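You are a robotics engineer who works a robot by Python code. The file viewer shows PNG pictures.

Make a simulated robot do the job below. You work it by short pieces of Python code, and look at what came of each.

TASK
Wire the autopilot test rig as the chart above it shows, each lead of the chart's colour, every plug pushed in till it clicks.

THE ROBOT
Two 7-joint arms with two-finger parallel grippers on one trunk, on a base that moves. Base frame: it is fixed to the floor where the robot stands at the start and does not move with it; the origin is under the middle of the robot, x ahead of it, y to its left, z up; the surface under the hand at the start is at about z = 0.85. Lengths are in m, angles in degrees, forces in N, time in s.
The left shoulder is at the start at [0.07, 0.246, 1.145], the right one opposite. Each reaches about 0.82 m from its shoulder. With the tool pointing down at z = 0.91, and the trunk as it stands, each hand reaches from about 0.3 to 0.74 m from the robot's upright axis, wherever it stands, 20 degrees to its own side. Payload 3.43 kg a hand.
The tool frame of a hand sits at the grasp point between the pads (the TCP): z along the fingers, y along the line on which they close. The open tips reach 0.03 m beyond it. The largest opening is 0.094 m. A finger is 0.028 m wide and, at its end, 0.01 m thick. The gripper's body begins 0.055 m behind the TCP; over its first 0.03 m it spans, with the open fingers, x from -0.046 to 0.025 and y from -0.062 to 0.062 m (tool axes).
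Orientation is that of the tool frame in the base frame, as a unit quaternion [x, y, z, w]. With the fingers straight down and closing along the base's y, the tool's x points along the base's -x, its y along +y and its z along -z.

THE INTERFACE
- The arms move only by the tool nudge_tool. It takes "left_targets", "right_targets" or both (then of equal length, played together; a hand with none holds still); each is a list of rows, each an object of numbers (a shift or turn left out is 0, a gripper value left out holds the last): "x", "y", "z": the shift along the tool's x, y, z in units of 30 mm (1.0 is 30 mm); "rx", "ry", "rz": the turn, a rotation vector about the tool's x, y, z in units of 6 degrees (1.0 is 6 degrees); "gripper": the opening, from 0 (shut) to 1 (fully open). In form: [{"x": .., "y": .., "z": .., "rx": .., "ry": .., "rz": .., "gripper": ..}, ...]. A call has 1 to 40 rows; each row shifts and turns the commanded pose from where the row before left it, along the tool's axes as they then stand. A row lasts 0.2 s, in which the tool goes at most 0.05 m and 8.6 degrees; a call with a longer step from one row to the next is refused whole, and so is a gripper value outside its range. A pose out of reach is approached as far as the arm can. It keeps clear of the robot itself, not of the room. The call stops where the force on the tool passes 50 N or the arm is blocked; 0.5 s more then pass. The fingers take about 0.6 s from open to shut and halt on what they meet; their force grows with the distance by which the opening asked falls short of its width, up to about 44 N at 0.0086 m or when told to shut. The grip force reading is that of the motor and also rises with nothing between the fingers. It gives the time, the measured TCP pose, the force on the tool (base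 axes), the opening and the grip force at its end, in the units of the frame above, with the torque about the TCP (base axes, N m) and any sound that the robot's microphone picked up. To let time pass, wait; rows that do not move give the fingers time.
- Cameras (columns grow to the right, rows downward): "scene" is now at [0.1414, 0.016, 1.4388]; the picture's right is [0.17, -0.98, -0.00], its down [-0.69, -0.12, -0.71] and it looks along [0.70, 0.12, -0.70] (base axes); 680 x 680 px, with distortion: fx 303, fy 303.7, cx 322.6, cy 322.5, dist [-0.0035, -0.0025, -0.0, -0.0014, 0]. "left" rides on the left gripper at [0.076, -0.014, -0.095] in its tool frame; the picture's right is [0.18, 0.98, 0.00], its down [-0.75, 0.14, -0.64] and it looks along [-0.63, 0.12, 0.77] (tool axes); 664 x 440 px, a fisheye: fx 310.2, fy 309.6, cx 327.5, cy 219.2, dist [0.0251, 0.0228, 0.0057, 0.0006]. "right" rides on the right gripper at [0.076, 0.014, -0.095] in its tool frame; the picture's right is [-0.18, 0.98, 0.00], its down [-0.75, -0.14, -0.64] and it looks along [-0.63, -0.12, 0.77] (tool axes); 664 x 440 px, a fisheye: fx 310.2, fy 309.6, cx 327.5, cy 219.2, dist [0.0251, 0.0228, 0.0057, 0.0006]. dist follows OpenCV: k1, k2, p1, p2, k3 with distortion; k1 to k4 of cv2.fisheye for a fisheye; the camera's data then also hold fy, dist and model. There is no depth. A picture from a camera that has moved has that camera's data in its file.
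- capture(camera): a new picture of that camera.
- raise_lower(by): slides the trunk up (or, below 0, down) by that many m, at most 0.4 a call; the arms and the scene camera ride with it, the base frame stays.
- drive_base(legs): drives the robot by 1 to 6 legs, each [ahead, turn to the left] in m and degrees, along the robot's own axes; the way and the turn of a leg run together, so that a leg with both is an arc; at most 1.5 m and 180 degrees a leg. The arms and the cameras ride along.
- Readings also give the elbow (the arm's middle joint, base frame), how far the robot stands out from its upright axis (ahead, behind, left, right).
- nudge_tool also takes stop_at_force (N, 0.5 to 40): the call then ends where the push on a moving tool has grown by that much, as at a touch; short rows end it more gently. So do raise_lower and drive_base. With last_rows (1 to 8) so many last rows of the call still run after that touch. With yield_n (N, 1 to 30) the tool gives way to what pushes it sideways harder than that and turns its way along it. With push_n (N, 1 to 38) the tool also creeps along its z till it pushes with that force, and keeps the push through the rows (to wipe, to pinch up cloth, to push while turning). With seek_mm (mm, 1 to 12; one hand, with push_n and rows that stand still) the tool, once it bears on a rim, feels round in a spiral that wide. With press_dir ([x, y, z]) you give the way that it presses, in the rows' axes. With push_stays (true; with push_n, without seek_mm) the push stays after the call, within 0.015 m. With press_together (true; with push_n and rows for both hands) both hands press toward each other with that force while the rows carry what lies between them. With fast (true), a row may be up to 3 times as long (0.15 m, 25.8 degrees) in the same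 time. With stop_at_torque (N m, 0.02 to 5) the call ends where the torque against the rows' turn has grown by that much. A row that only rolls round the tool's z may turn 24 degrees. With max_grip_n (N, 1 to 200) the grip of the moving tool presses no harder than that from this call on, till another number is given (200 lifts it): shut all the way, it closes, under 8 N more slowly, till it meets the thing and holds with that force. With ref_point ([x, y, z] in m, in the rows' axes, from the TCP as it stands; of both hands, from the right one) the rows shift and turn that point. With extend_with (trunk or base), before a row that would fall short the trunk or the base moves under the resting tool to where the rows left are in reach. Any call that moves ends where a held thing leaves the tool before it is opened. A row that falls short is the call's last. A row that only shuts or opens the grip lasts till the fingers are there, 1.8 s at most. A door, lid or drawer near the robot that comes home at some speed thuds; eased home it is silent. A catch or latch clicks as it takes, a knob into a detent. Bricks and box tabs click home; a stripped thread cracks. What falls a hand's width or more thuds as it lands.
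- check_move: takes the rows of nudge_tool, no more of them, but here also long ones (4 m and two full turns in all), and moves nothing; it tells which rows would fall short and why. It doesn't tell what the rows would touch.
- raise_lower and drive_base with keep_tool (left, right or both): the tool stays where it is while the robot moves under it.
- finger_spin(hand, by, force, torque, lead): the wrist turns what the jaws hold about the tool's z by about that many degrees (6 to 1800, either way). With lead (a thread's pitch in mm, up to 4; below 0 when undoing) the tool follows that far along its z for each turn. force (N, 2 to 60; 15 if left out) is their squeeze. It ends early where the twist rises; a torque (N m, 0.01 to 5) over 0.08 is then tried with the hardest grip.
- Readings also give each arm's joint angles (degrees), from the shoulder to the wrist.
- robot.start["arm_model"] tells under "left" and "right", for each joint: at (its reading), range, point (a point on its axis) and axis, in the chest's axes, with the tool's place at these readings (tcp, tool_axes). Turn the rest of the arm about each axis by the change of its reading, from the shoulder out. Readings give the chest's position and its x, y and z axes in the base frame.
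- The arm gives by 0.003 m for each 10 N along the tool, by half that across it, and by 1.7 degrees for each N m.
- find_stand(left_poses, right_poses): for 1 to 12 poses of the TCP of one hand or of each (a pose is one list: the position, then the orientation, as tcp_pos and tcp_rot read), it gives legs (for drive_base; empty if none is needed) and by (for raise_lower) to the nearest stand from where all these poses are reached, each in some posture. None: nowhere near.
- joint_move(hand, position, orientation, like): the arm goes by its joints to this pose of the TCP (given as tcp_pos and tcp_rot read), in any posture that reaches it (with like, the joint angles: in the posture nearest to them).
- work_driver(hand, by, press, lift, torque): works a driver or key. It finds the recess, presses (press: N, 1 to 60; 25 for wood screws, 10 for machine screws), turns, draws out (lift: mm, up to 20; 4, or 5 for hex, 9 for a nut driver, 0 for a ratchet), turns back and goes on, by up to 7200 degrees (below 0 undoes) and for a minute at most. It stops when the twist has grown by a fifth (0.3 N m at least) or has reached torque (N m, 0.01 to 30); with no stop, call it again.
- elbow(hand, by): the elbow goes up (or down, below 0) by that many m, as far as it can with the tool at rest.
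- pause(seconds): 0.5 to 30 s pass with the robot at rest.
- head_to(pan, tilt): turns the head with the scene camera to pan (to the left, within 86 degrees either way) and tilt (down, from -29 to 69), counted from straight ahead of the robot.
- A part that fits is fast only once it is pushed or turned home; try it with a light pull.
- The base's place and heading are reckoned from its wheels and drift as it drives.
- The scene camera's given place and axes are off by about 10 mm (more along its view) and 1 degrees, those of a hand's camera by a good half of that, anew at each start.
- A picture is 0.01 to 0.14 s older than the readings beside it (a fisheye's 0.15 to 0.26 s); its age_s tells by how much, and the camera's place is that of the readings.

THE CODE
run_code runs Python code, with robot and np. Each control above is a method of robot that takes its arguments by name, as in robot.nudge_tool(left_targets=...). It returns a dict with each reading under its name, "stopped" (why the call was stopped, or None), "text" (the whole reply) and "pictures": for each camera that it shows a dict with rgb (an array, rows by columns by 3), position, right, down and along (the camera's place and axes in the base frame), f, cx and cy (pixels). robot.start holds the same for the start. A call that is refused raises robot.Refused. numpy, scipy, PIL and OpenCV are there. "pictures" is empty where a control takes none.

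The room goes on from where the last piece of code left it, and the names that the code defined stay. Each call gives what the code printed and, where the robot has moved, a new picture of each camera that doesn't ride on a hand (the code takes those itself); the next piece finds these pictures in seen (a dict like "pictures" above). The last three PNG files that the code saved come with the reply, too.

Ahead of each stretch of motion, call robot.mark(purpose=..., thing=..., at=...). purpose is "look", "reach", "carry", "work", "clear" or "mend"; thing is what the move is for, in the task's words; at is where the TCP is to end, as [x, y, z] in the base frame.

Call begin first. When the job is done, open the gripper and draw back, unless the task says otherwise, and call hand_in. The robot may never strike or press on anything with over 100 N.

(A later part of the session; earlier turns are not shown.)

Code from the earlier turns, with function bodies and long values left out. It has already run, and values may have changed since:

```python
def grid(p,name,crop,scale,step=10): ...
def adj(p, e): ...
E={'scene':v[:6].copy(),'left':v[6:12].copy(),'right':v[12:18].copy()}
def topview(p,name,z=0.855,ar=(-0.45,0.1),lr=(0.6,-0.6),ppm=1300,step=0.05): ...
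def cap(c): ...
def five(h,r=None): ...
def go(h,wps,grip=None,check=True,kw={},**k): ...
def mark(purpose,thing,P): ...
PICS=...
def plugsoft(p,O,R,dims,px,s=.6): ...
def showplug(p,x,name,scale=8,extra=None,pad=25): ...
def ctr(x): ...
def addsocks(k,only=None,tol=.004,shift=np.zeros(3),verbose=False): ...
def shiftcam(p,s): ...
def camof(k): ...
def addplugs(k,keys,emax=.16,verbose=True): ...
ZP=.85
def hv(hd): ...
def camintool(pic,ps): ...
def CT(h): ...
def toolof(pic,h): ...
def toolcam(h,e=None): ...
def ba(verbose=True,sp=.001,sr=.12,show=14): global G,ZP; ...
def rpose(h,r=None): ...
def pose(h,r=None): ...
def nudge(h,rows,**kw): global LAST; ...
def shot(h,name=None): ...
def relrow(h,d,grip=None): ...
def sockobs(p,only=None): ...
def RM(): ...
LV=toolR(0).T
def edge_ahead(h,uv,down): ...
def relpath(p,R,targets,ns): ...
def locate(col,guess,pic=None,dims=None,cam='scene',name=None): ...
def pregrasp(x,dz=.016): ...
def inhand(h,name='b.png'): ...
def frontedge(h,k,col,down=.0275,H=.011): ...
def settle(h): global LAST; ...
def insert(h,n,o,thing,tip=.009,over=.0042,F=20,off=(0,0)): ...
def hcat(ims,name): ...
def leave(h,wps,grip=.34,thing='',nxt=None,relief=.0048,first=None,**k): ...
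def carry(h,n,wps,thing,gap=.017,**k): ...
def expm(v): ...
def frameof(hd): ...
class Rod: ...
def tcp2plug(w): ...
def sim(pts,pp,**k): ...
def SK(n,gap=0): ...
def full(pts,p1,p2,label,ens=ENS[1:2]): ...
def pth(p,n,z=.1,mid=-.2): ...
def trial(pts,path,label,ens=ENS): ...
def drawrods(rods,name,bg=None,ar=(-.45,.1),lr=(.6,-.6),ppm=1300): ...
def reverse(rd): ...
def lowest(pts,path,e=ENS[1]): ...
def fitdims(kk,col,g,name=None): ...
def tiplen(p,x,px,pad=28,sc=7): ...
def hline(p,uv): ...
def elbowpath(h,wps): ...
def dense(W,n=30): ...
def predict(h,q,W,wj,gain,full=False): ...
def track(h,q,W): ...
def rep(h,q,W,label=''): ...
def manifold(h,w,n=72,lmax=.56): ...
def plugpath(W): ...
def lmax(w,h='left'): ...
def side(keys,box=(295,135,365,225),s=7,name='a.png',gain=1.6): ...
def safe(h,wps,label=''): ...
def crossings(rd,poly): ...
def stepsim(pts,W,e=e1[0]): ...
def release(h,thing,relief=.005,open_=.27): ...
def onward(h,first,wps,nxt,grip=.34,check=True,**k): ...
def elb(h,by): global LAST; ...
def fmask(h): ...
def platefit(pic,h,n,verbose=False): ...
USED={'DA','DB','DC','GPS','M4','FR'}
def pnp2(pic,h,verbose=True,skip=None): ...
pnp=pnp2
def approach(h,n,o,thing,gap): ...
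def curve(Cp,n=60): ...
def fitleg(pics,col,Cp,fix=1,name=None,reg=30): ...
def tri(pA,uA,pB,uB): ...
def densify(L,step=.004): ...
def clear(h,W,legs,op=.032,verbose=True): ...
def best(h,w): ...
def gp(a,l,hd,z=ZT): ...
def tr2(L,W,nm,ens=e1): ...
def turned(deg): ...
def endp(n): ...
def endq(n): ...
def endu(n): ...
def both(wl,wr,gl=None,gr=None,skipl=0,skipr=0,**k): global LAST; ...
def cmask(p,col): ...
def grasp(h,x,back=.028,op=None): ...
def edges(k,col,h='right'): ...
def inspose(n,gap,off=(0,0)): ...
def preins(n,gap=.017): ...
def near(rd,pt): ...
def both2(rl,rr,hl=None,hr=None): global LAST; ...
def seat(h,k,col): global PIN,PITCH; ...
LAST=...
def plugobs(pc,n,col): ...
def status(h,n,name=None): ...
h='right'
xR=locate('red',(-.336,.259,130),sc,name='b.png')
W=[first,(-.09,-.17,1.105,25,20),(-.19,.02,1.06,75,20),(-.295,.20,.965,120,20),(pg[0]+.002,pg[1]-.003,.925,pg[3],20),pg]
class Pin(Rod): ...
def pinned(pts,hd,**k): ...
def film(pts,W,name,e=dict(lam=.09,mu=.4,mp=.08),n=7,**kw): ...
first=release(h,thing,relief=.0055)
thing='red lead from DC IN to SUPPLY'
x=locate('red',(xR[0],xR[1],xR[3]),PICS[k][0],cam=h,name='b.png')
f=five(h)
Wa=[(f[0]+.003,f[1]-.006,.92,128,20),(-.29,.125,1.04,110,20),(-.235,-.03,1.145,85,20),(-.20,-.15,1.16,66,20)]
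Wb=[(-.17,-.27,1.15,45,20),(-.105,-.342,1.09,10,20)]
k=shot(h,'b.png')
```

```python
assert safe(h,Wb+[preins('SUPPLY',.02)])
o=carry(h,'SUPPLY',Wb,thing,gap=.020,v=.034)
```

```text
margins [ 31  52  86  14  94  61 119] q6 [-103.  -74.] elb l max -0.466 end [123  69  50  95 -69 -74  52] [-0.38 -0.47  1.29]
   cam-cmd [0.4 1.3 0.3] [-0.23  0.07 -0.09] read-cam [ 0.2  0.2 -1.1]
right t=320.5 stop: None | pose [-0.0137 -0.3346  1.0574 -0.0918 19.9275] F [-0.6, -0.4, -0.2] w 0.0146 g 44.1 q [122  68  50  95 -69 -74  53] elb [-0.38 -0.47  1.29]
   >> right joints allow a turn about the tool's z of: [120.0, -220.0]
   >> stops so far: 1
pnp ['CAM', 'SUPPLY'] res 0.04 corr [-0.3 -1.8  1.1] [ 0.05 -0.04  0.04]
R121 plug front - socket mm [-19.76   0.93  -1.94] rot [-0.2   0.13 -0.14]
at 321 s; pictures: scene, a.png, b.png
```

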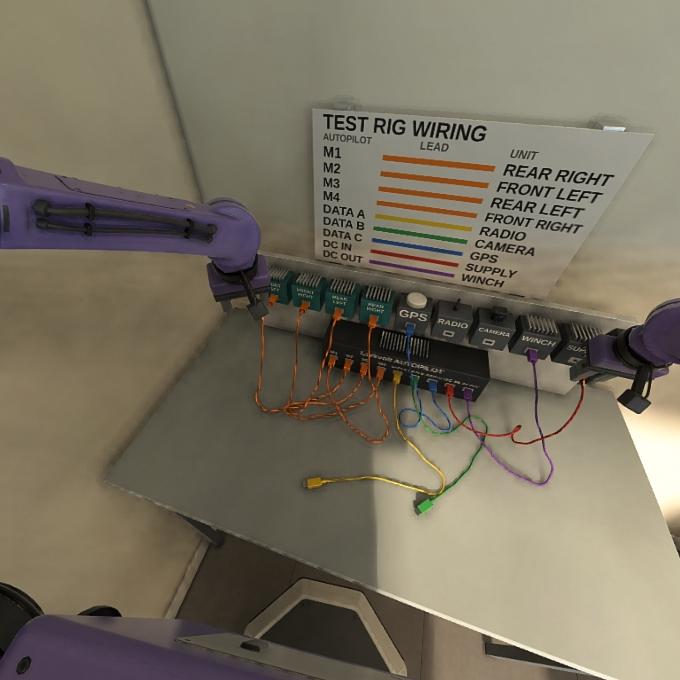

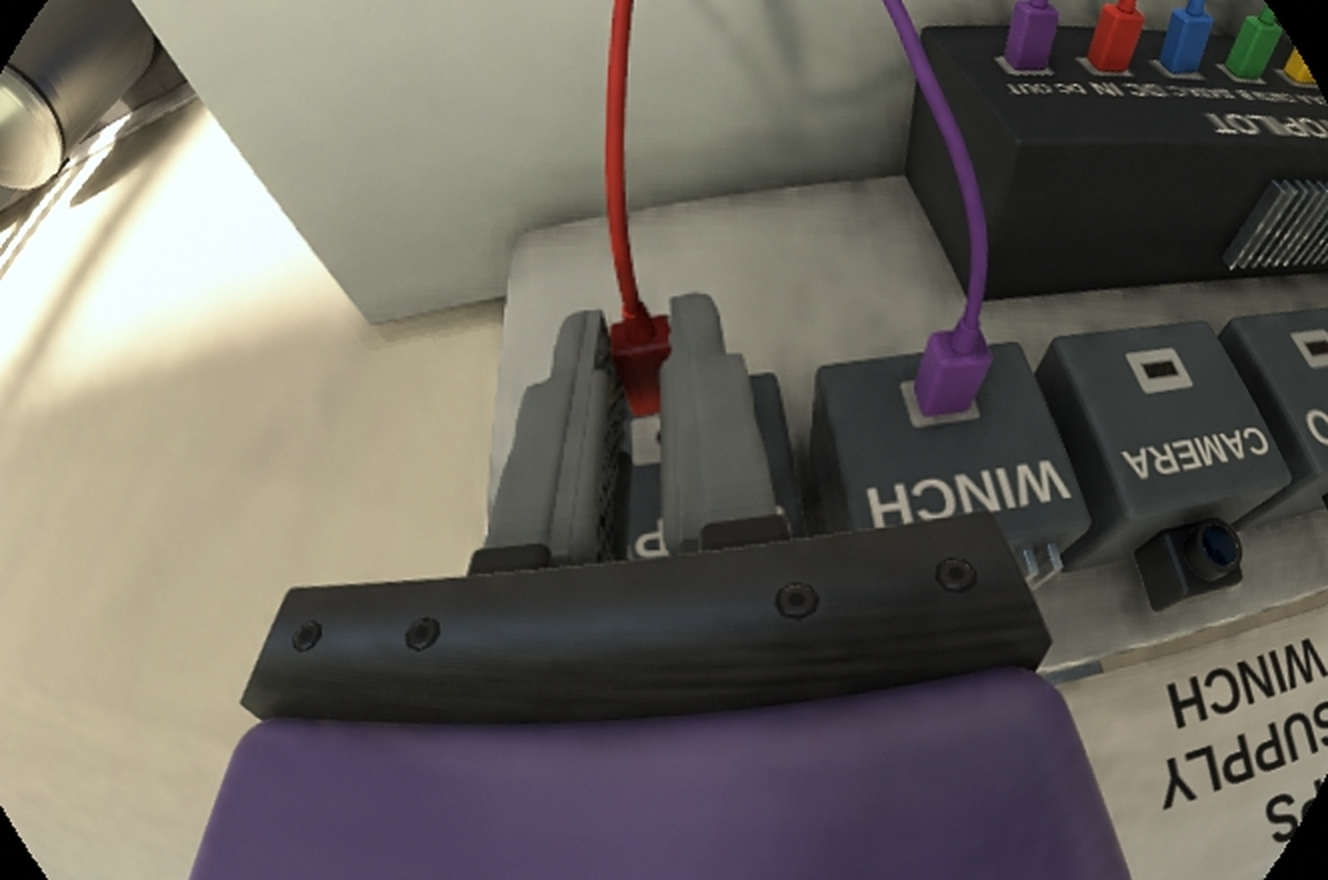

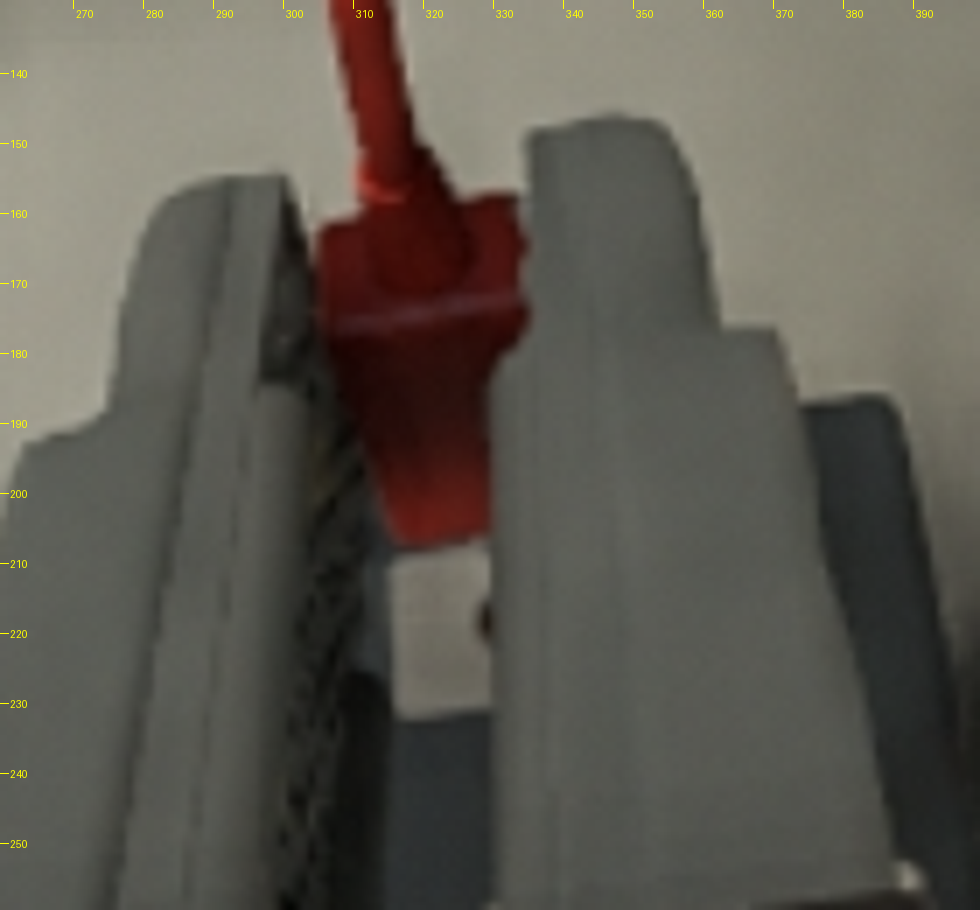

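```python
pc=pnp(PICS[o[3]][0],h,verbose=False)[2]; print(plugobs(pc,'WINCH','purple'), np.round(edges(o[3],'red'),4))
o=approach(h,'SUPPLY',o,thing,.015); grid(PICS[o[3]][0],'b.png',(260,130,400,260),7,10)
pc=pnp(PICS[o[3]][0],h,verbose=False)[2]; print(plugobs(pc,'WINCH','purple'))
```

```text
(array([ 0.72, -0.42]), 0.1) [207.2886 157.5759   0.0293   0.0031   0.0262  -1.5406]
   cam-cmd [-1.1 -0.5 -0.9] [-0.28  0.15 -0.13] read-cam [2.8 1.4 0.3]
right t=321.8 stop: None | pose [-0.0101 -0.3363  1.0584 -0.0764 19.9056] F [0.5, -0.3, 0.6] w 0.0146 g 43.7 q [122  68  50  93 -69 -74  52] elb [-0.38 -0.46  1.29]
   >> right joints allow a turn about the tool's z of: [120.0, -220.0]
   >> stops so far: 1
pnp ['CAM', 'SUPPLY'] res 0.02 corr [ 0.2 -0.4  1.3] [ 0.01 -0.03  0.04]
R122 plug front - socket mm [-15.16  -0.44   0.27] rot [-0.29  0.1  -0.12] 
(array([ 0.75, -0.4 ]), 0.09)
at 322 s; pictures: scene, b.png
```

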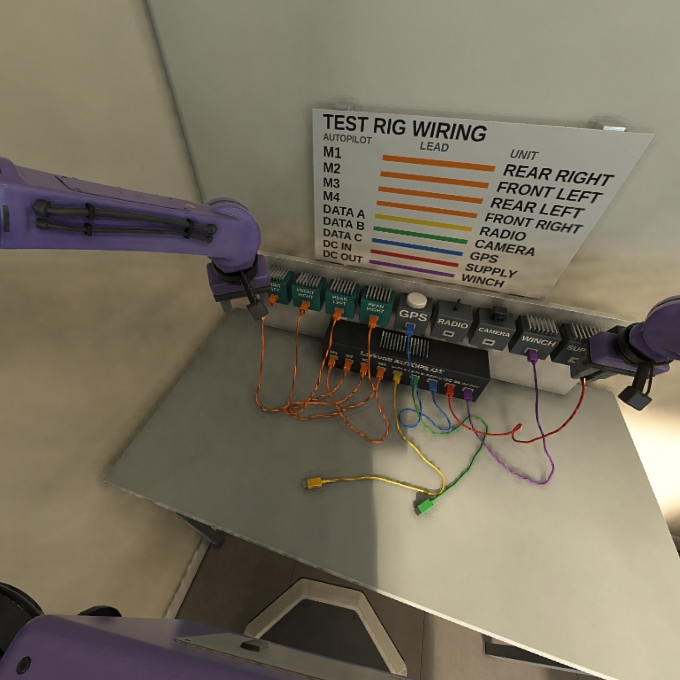

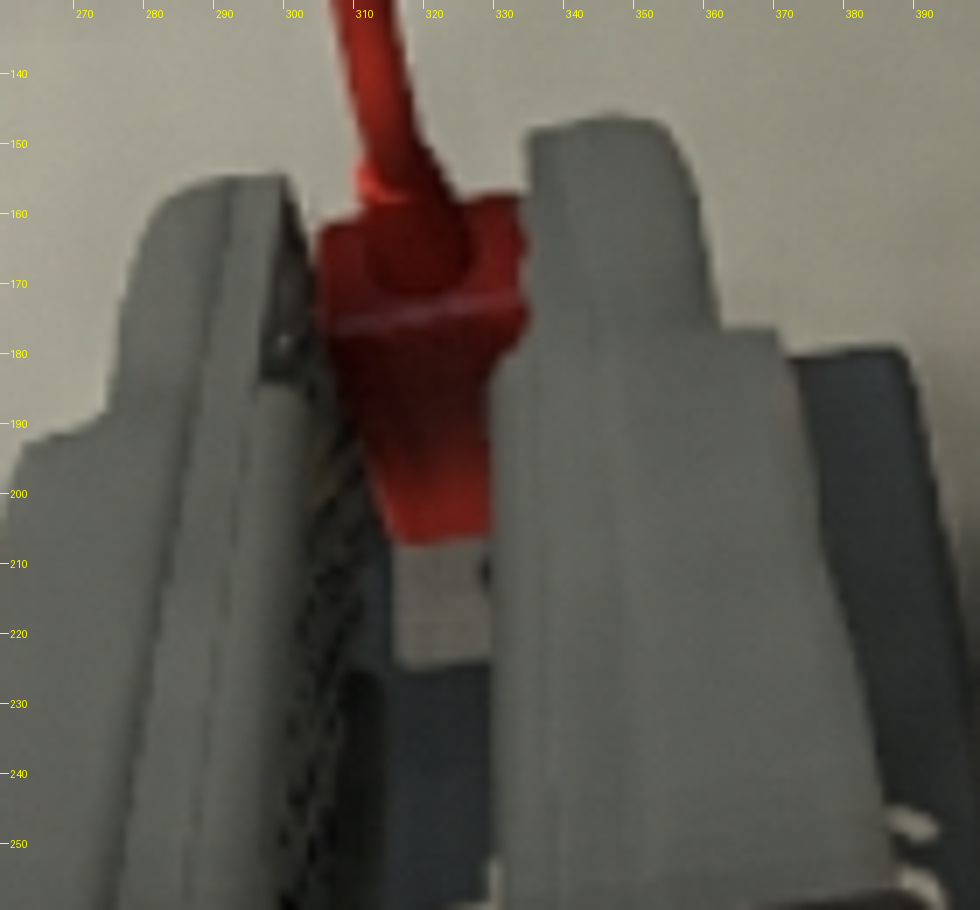

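```python
o=insert(h,'SUPPLY',o,thing,tip=.010,over=.007,F=22)
```

```text
cam-cmd [-7.1  0.1  0.4] [0.47 0.86 0.01] read-cam [ 1.6 -0.9 -0.3]
right t=325.2 stop: None | pose [ 0.0049 -0.3359  1.0585  0.0465 19.1482] F [-16.9, -3.1, -0.5] w 0.0146 g 43.4 q [120  64  51  88 -65 -73  48] elb [-0.36 -0.45  1.29]
   >> right joints allow a turn about the tool's z of: [200.0, -220.0]
   >> heard: snap
   >> stops so far: 1
pnp ['CAM'] res 0.01 corr [-0.5 -0.4  0.4] [ 0.01 -0.03 -0.01]
R123 plug front - socket mm [-1.36 -0.21  0.3 ] rot [0.43 0.87 0.04]
at 325 s; pictures: scene, b.png
```

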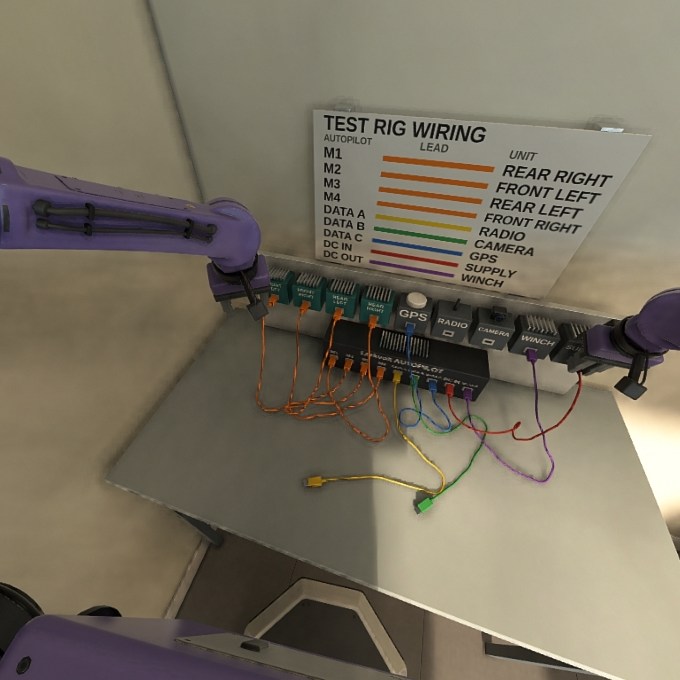

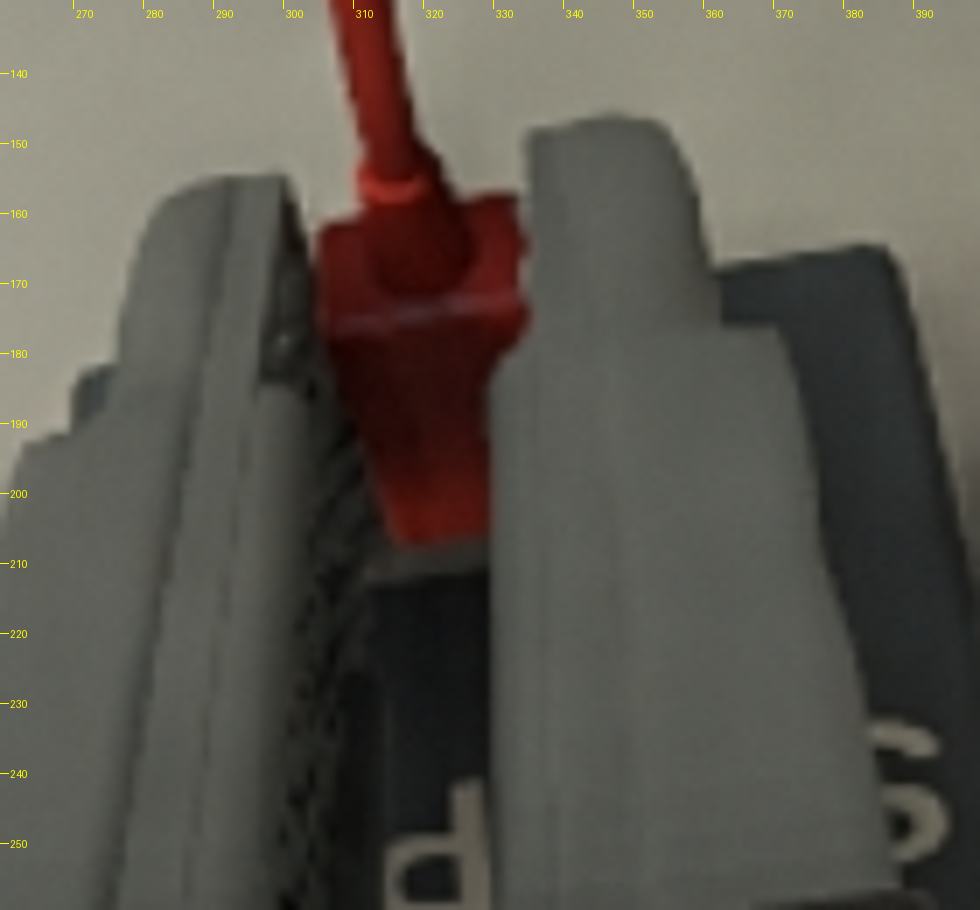

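```python
USED.add('SUPPLY'); sc=cap('scene')
xY=locate('yellow',(-.301,.136,114),sc); xG=locate('green',(-.28,-.086,135),sc)
f=five(h); first=(f[0]-.0215,f[1],f[2]+.036,f[3],f[4]); pg=pregrasp(xY); print(pg)
W=[first,(-.085,-.25,1.105,22,20),(-.19,-.06,1.06,68,20),(-.272,.082,.965,107,20),(pg[0]+.002,pg[1]-.003,.925,pg[3],20),pg]
Q,el=rep(h,LAST['right_joint angles'],[tuple(f)]+W,'reach')
g=gp(xY[0],xY[1],xY[3])
yel=np.array([(-.300,.136),(-.286,.105),(-.265,.055),(-.247,0),(-.243,-.06),(-.241,-.11),(-.215,-.128),(-.185,-.11),(-.16,-.07),(-.13,-.028),(-.085,-.008),(-.034,0),(0,0)]); print(np.linalg.norm(np.diff(yel,axis=0),axis=1).sum())
V=dict(A=[(g[0]+.002,g[1]-.004,.92,112,20),(-.25,.07,1.02,88,20),(-.18,-.01,1.085,48,20),(-.095,-.078,1.075,8,20)],
       B=[(g[0]+.002,g[1]-.002,.92,112,20),(-.24,.10,1.03,85,20),(-.16,.04,1.11,45,20),(-.085,-.07,1.09,8,20)])
for nm,Wc in V.items(): rep(h,Q[-1],[g]+Wc+[preins('RADIO',.02),preins('RADIO',-.005)],nm)
sn=film(yel,[g]+V['A']+[preins('RADIO',0)],'a.png',n=7); sn=film(yel,[g]+V['B']+[preins('RADIO',0)],'b.png',n=7)
```

```text
plug yellow [-0.3002  0.1364] head 114.3 err 0.23
plug green [-0.2792 -0.0856] head 136.2 err 0.14
(np.float64(-0.288618758637003), np.float64(0.11086117478670232), 0.899, np.float64(114.33555438063335), 20)
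reach margins [ 40  41  82  18  88  81 119] q6 [-83. -53.] elb l max -0.250 end [ 91  18  63 107 -76 -53  -6] [-0.25 -0.25  1.23]
0.5565496771052512
A margins [39 40 81 21 86 97 87] q6 [-67. -52.] elb l max -0.246 end [118  28  50  85 -61 -67  76] [-0.28 -0.31  1.34]
B margins [38 40 80 29 86 98 90] q6 [-66. -52.] elb l max -0.246 end [119  27  48  85 -60 -65  75] [-0.28 -0.3   1.35]
[ -0.29   0.12   0.08 105.67] low part [[-0.24, -0.06], [-0.13, -0.04]] minz 0.001
[-0.24  0.09  0.15 84.51] low part [[-0.24, -0.11], [-0.15, -0.05]] minz -0.000
[-0.2   0.05  0.19 65.3 ] low part [[-0.22, -0.12], [-0.16, -0.07]] minz 0.000
[-0.16  0.01  0.21 46.05] low part [[-0.23, -0.12], [-0.16, -0.07]] minz -0.000
[-0.12 -0.04  0.2  24.52] low part [[-0.23, -0.12], [-0.16, -0.09]] minz -0.001
[-0.07 -0.07  0.2   7.81] low part [[-0.22, -0.12], [-0.15, -0.08]] minz 0.000
[ 0.03 -0.08  0.18  0.  ] low part [[-0.14, -0.17], [-0.12, -0.06]] minz 0.001
[ -0.29   0.13   0.08 105.99] low part [[-0.24, -0.05], [-0.14, -0.03]] minz 0.001
[-0.24  0.13  0.15 84.74] low part [[-0.25, -0.08], [-0.15, -0.04]] minz -0.000
[-0.19  0.1   0.2  65.67] low part [[-0.26, -0.05], [-0.17, -0.03]] minz 0.001
[-0.14  0.06  0.23 46.6 ] low part [[-0.25, -0.03], [-0.18, -0.02]] minz 0.005
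[-0.1  -0.    0.23 25.69] low part [[-0.24, -0.07], [-0.17, -0.05]] minz 0.005
[-0.06 -0.07  0.21  8.27] low part [[-0.21, -0.12], [-0.14, -0.06]] minz 0.002
[ 0.03 -0.08  0.18  0.  ] low part [[-0.14, -0.17], [-0.12, -0.06]] minz 0.001
at 325 s; pictures: a.png, b.png
```

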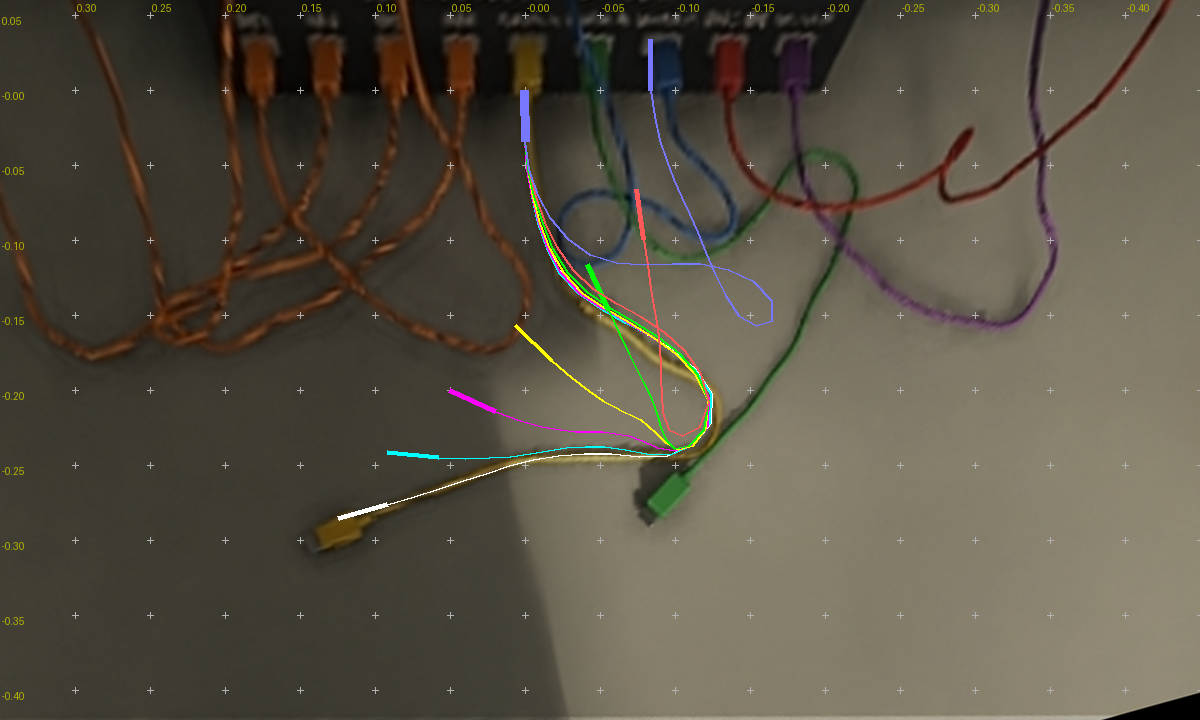

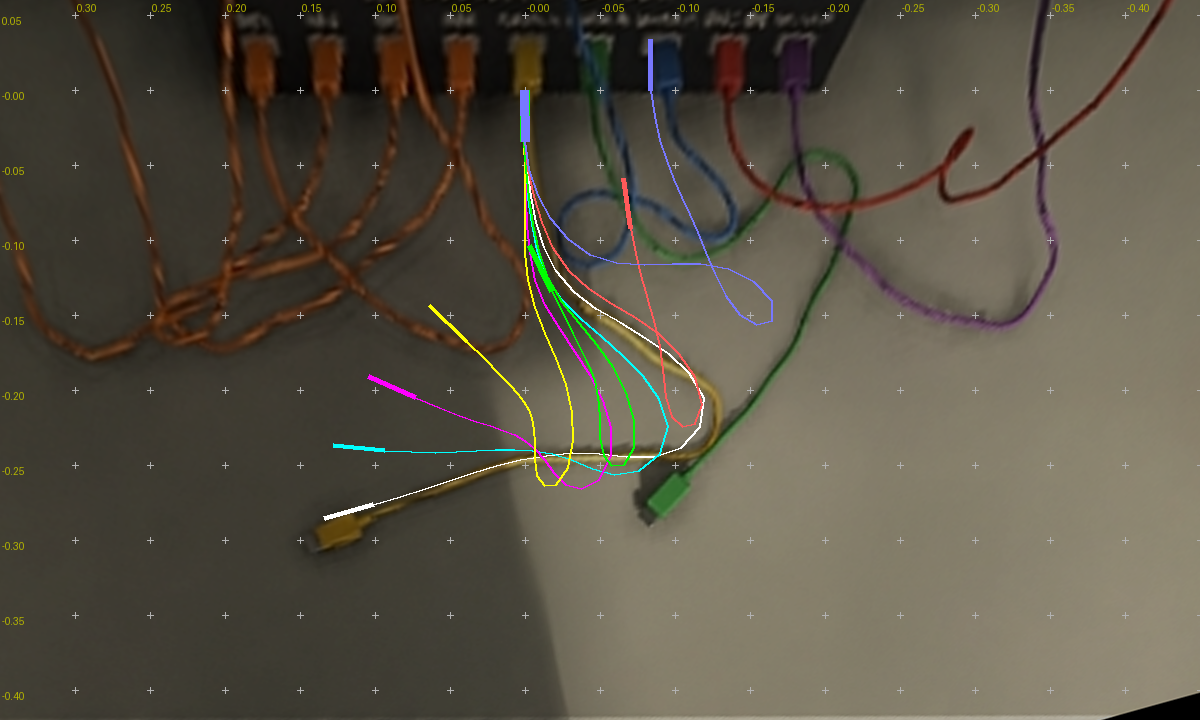

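```python
first=release(h,thing,relief=.006)
thing='yellow lead from DATA A to RADIO'
onward(h,first,W[1:],thing,grip=.34)
k=shot(h,'a.png'); x=locate('yellow',(xY[0],xY[1],xY[3]),PICS[k][0],cam=h,name='b.png')
```

```text
cam-cmd [ 7.   0.2 -0.1] [-0.38 -1.3   0.03] read-cam [-1.1  1.2 -1.4]
 margins [ 39  41  82  17  87  82 119] q6 [-82. -53.] elb l max -0.249 end [ 91  18  63 108 -77 -53  -5] [-0.24 -0.25  1.23]
   cam-cmd [-1.2  0.8  2.8] [ 0.33  0.36 -0.08] read-cam [ 1.   1.5 -0.8]
right t=330.4 stop: None | pose [ -0.2899   0.1117   0.9018 114.2533  20.4499] F [0.5, 0.4, -0.5] w 0.0317 g 0.1 q [ 90  18  64 108 -77 -54  -6] elb [-0.24 -0.25  1.22]
   >> right joints allow a turn about the tool's z of: [260.0, -170.0]
   >> stops so far: 1
plug yellow [-0.3006  0.1352] head 115.1 err 0.10
at 330 s; pictures: scene, a.png, b.png
```

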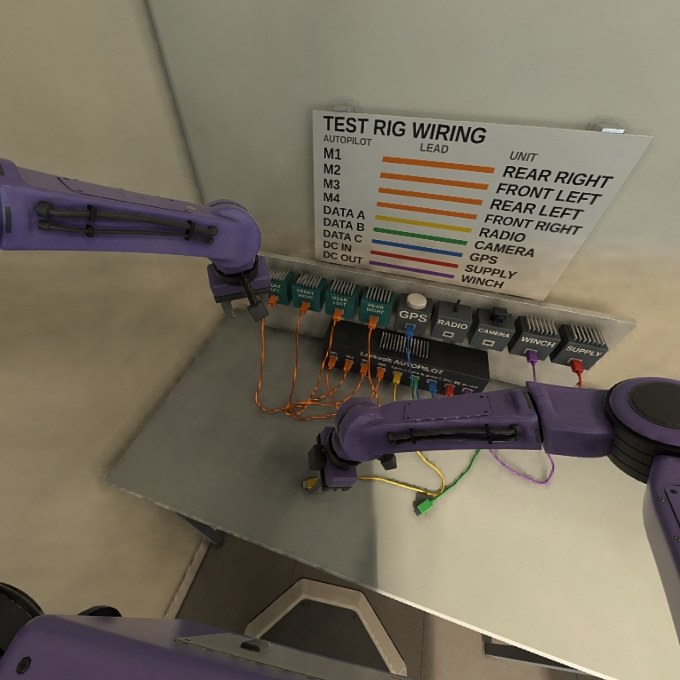

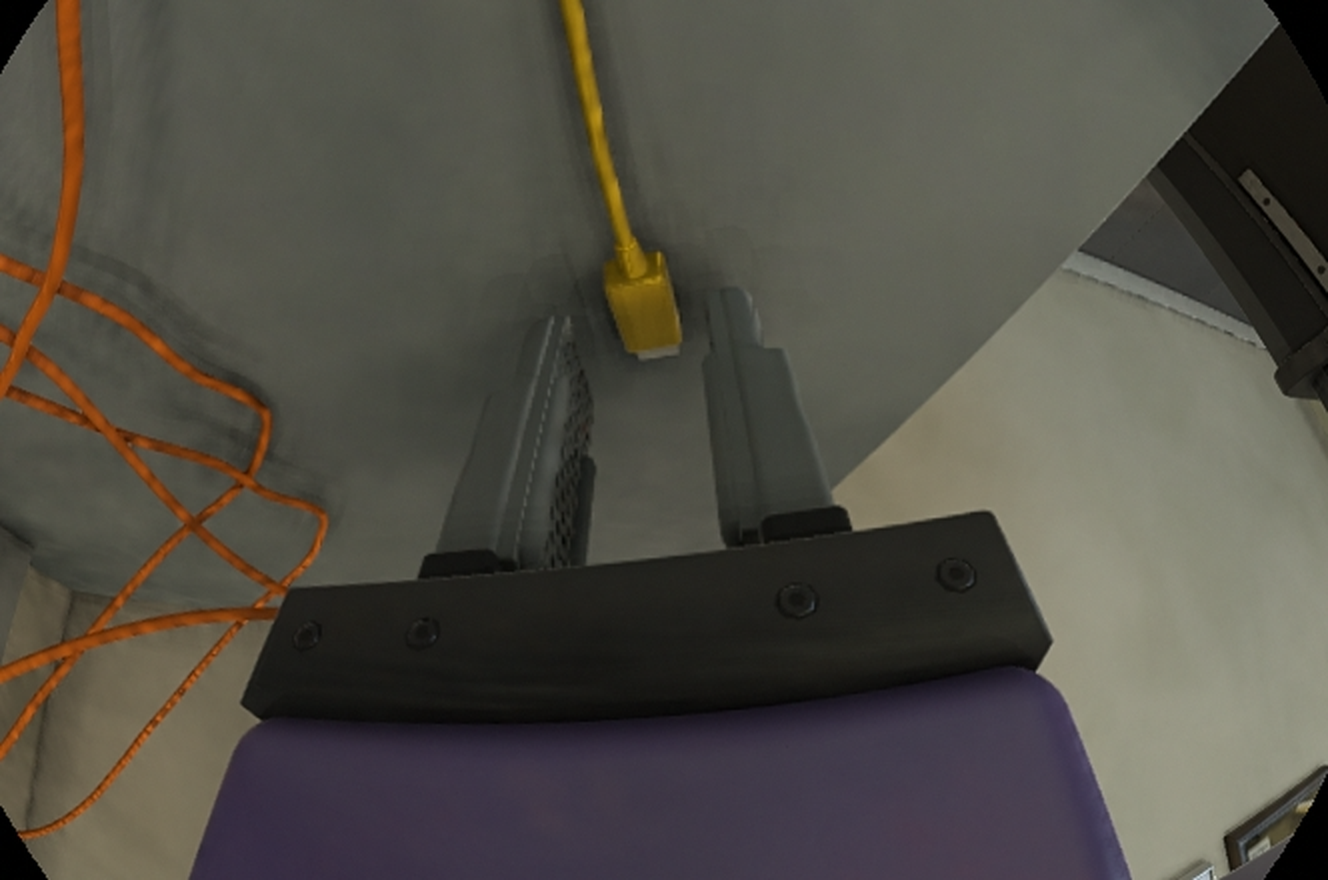

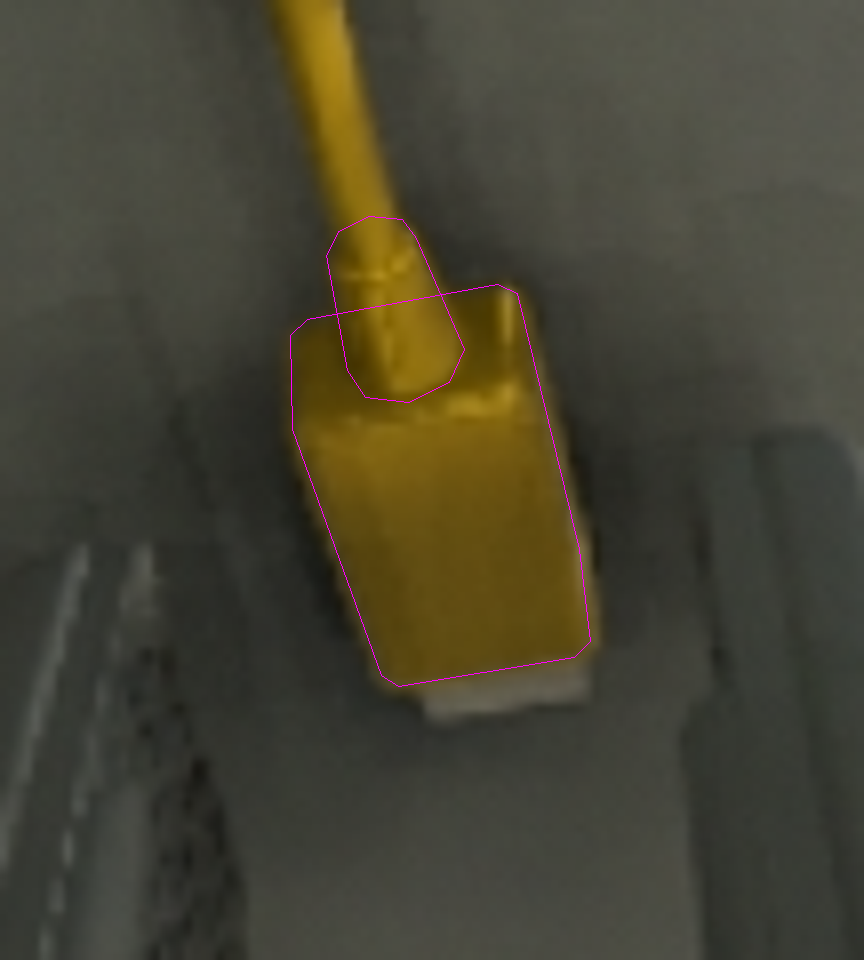

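```python
grasp(h,x,back=.0285); settle(h); k=inhand(h); seat(h,k,'yellow'); print(np.round(five(h),4))
for kk in ['R9','R11','R19','R24','R29','R33']:
    for c in ('yellow','green','blue'):
        m=cmask(PICS[kk][0],c)
        if m[180:195,316:324].mean()>.6: print(kk,c,np.round(edges(kk,c),4))
```

```text
cam-cmd [0.9 0.9 5.9] [-0.13 -0.23 -0.16] read-cam [-0.4 -0.7 -1. ]
right t=333.4 stop: None | pose [ -0.2876   0.1103   0.8833 114.9028  19.7851] F [0.0, -0.1, 0.2] w 0.0147 g 43.6 q [ 88  17  62 106 -79 -52  -7] elb [-0.24 -0.25  1.21]
   >> right joints allow a turn about the tool's z of: [270.0, -160.0]
   >> a touch in row 9; it went on from row 12
   >> stops so far: 1
front 0.0298 rear 0.0029 len 0.0269 -> pitch 0.0 [ 0.0302  0.     -0.0278]
[ -0.2876   0.1103   0.8833 114.8983  19.7957]
R9 green [208.1392 158.3478   0.0301   0.0036   0.0265  -1.5499]
R11 green [207.759  156.2202   0.0298   0.0021   0.0277  -1.5458]
R19 blue [206.1658 155.6542   0.0282   0.0017   0.0265  -1.5285]
R24 yellow [204.4764 153.3601   0.0266   0.0001   0.0265  -1.5105]
R29 blue [207.1147 158.2004   0.0291   0.0035   0.0256  -1.5387]
at 334 s; pictures: scene, b.png
```

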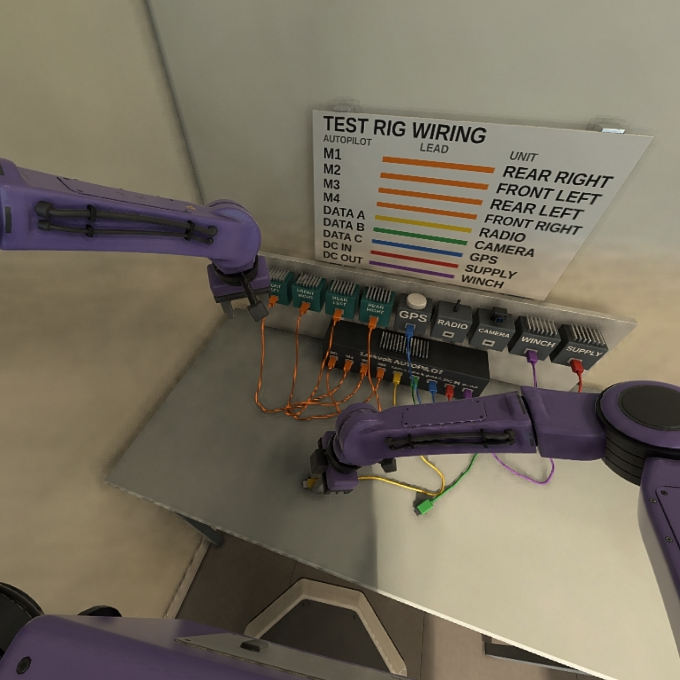

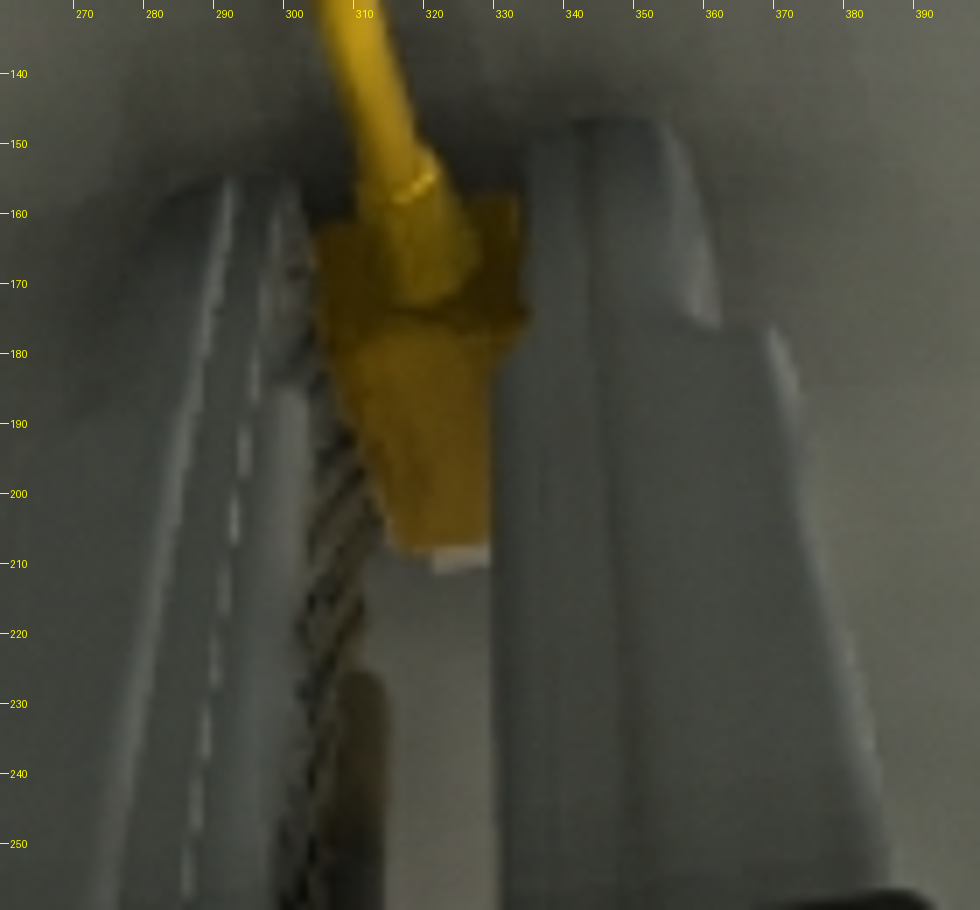

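```python
f=five(h); Wc=[(f[0]+.002,f[1]-.003,.92,112,20),(-.245,.08,1.025,87,20),(-.175,.005,1.095,47,20),(-.09,-.076,1.08,8,20)]
assert safe(h,Wc+[preins('RADIO',.018)])
o=carry(h,'RADIO',Wc,thing,gap=.018,v=.036); print(np.round(edges(o[3],'yellow'),4))
```

```text
margins [39 40 80 23 85 97 88] q6 [-67. -52.] elb l max -0.247 end [121  31  48  93 -64 -66  81] [-0.28 -0.32  1.35]
   cam-cmd [ 1.7 -2.   0.9] [0.2  0.03 0.26] read-cam [ 0.8 -0.3  1.3]
right t=338.4 stop: None | pose [-0.0112 -0.086   1.0577  0.2601 19.9683] F [-0.4, 0.0, -1.7] w 0.0147 g 43.9 q [121  30  48  92 -63 -65  80] elb [-0.28 -0.32  1.35]
   >> right joints allow a turn about the tool's z of: [150.0, -260.0]
   >> stops so far: 1
pnp ['RADIO', 'CAM'] res 0.03 corr [0.4 0.1 0.9] [0.   0.03 0.02]
R126 plug front - socket mm [-15.45  -1.51   0.52] rot [0.23 0.03 0.27] 
[208.2623 156.8681   0.0302   0.0026   0.0277  -1.5513]
at 339 s; pictures: scene, a.png, b.png
```

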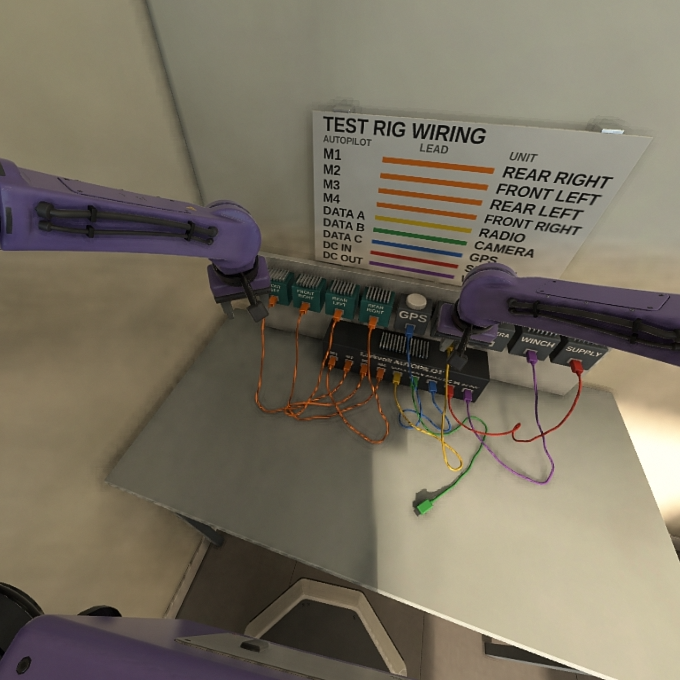

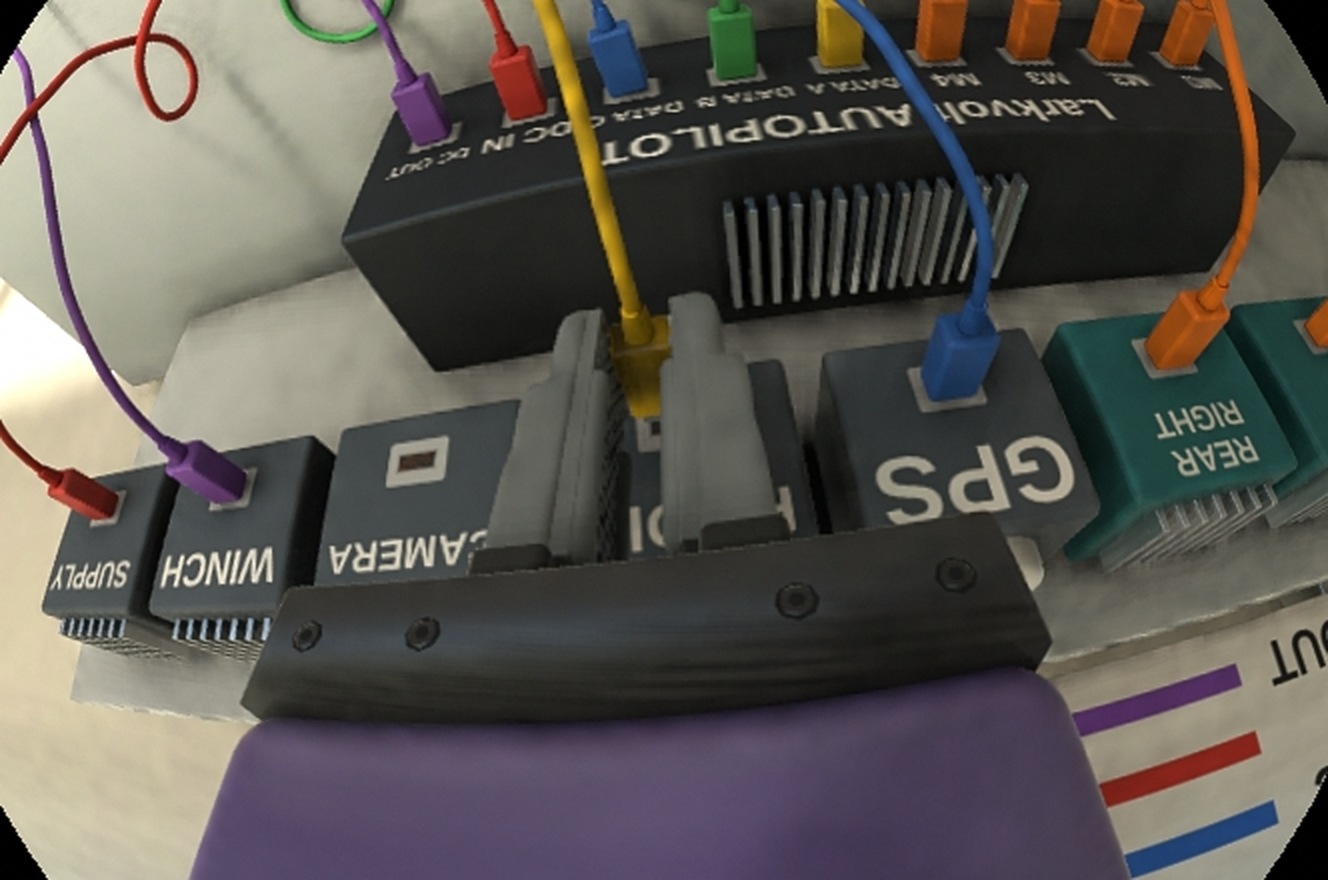

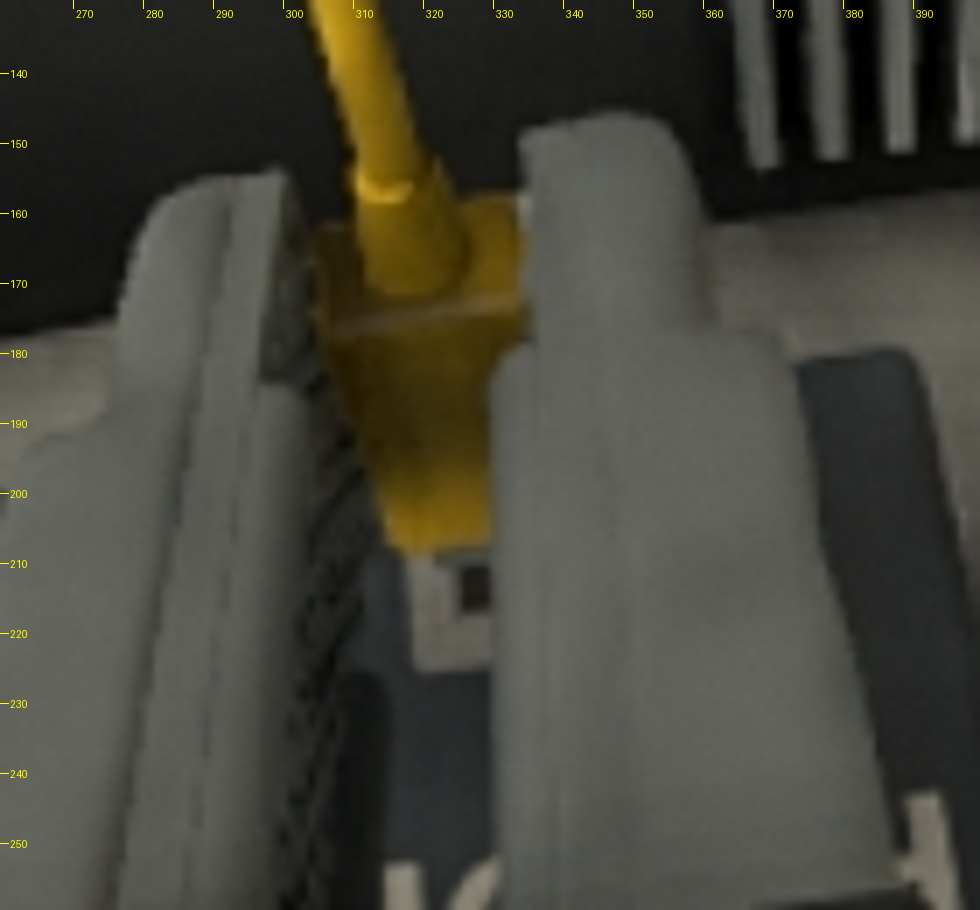

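```python
o=approach(h,'RADIO',o,thing,.012); grid(PICS[o[3]][0],'a.png',(260,130,400,260),7,10)
if np.abs(o[2][1:]).max()<.0011: o=insert(h,'RADIO',o,thing,tip=.009,over=.0055,F=20)
```

```text
cam-cmd [ 0.9  2.3 -0. ] [-0.2   0.   -0.22] read-cam [ 0.7  0.1 -0.4]
right t=340.1 stop: None | pose [-0.0069 -0.082   1.0572 -0.2342 19.9955] F [-0.3, -0.4, -0.6] w 0.0149 g 43.8 q [121  29  48  91 -63 -66  80] elb [-0.28 -0.31  1.36]
   >> right joints allow a turn about the tool's z of: [150.0, -260.0]
   >> stops so far: 1
pnp ['RADIO', 'CAM'] res 0.06 corr [-0.6 -0.3 -0.2] [ 0.   -0.02 -0.06]
R127 plug front - socket mm [-12.43   1.09   0.1 ] rot [-0.29  0.02 -0.22] 
   cam-cmd [-5.3 -0.3 -0.7] [ 0.26  0.78 -0.14] read-cam [0.2 1.1 0.4]
right t=343.2 stop: None | pose [ 0.0057 -0.0836  1.0564 -0.1557 19.2321] F [-10.8, -2.8, 0.3] w 0.0149 g 44.1 q [118  29  50  86 -61 -67  77] elb [-0.28 -0.31  1.34]
   >> right joints allow a turn about the tool's z of: [150.0, -250.0]
   >> heard: snap
   >> stops so far: 1
pnp ['CAM'] res 0.01 corr [-0.5  0.2 -0.2] [-0.01 -0.02 -0.  ]
R128 plug front - socket mm [ 0.12 -0.12 -0.58] rot [ 0.31  0.76 -0.17]
at 343 s; pictures: scene, a.png, b.png
```

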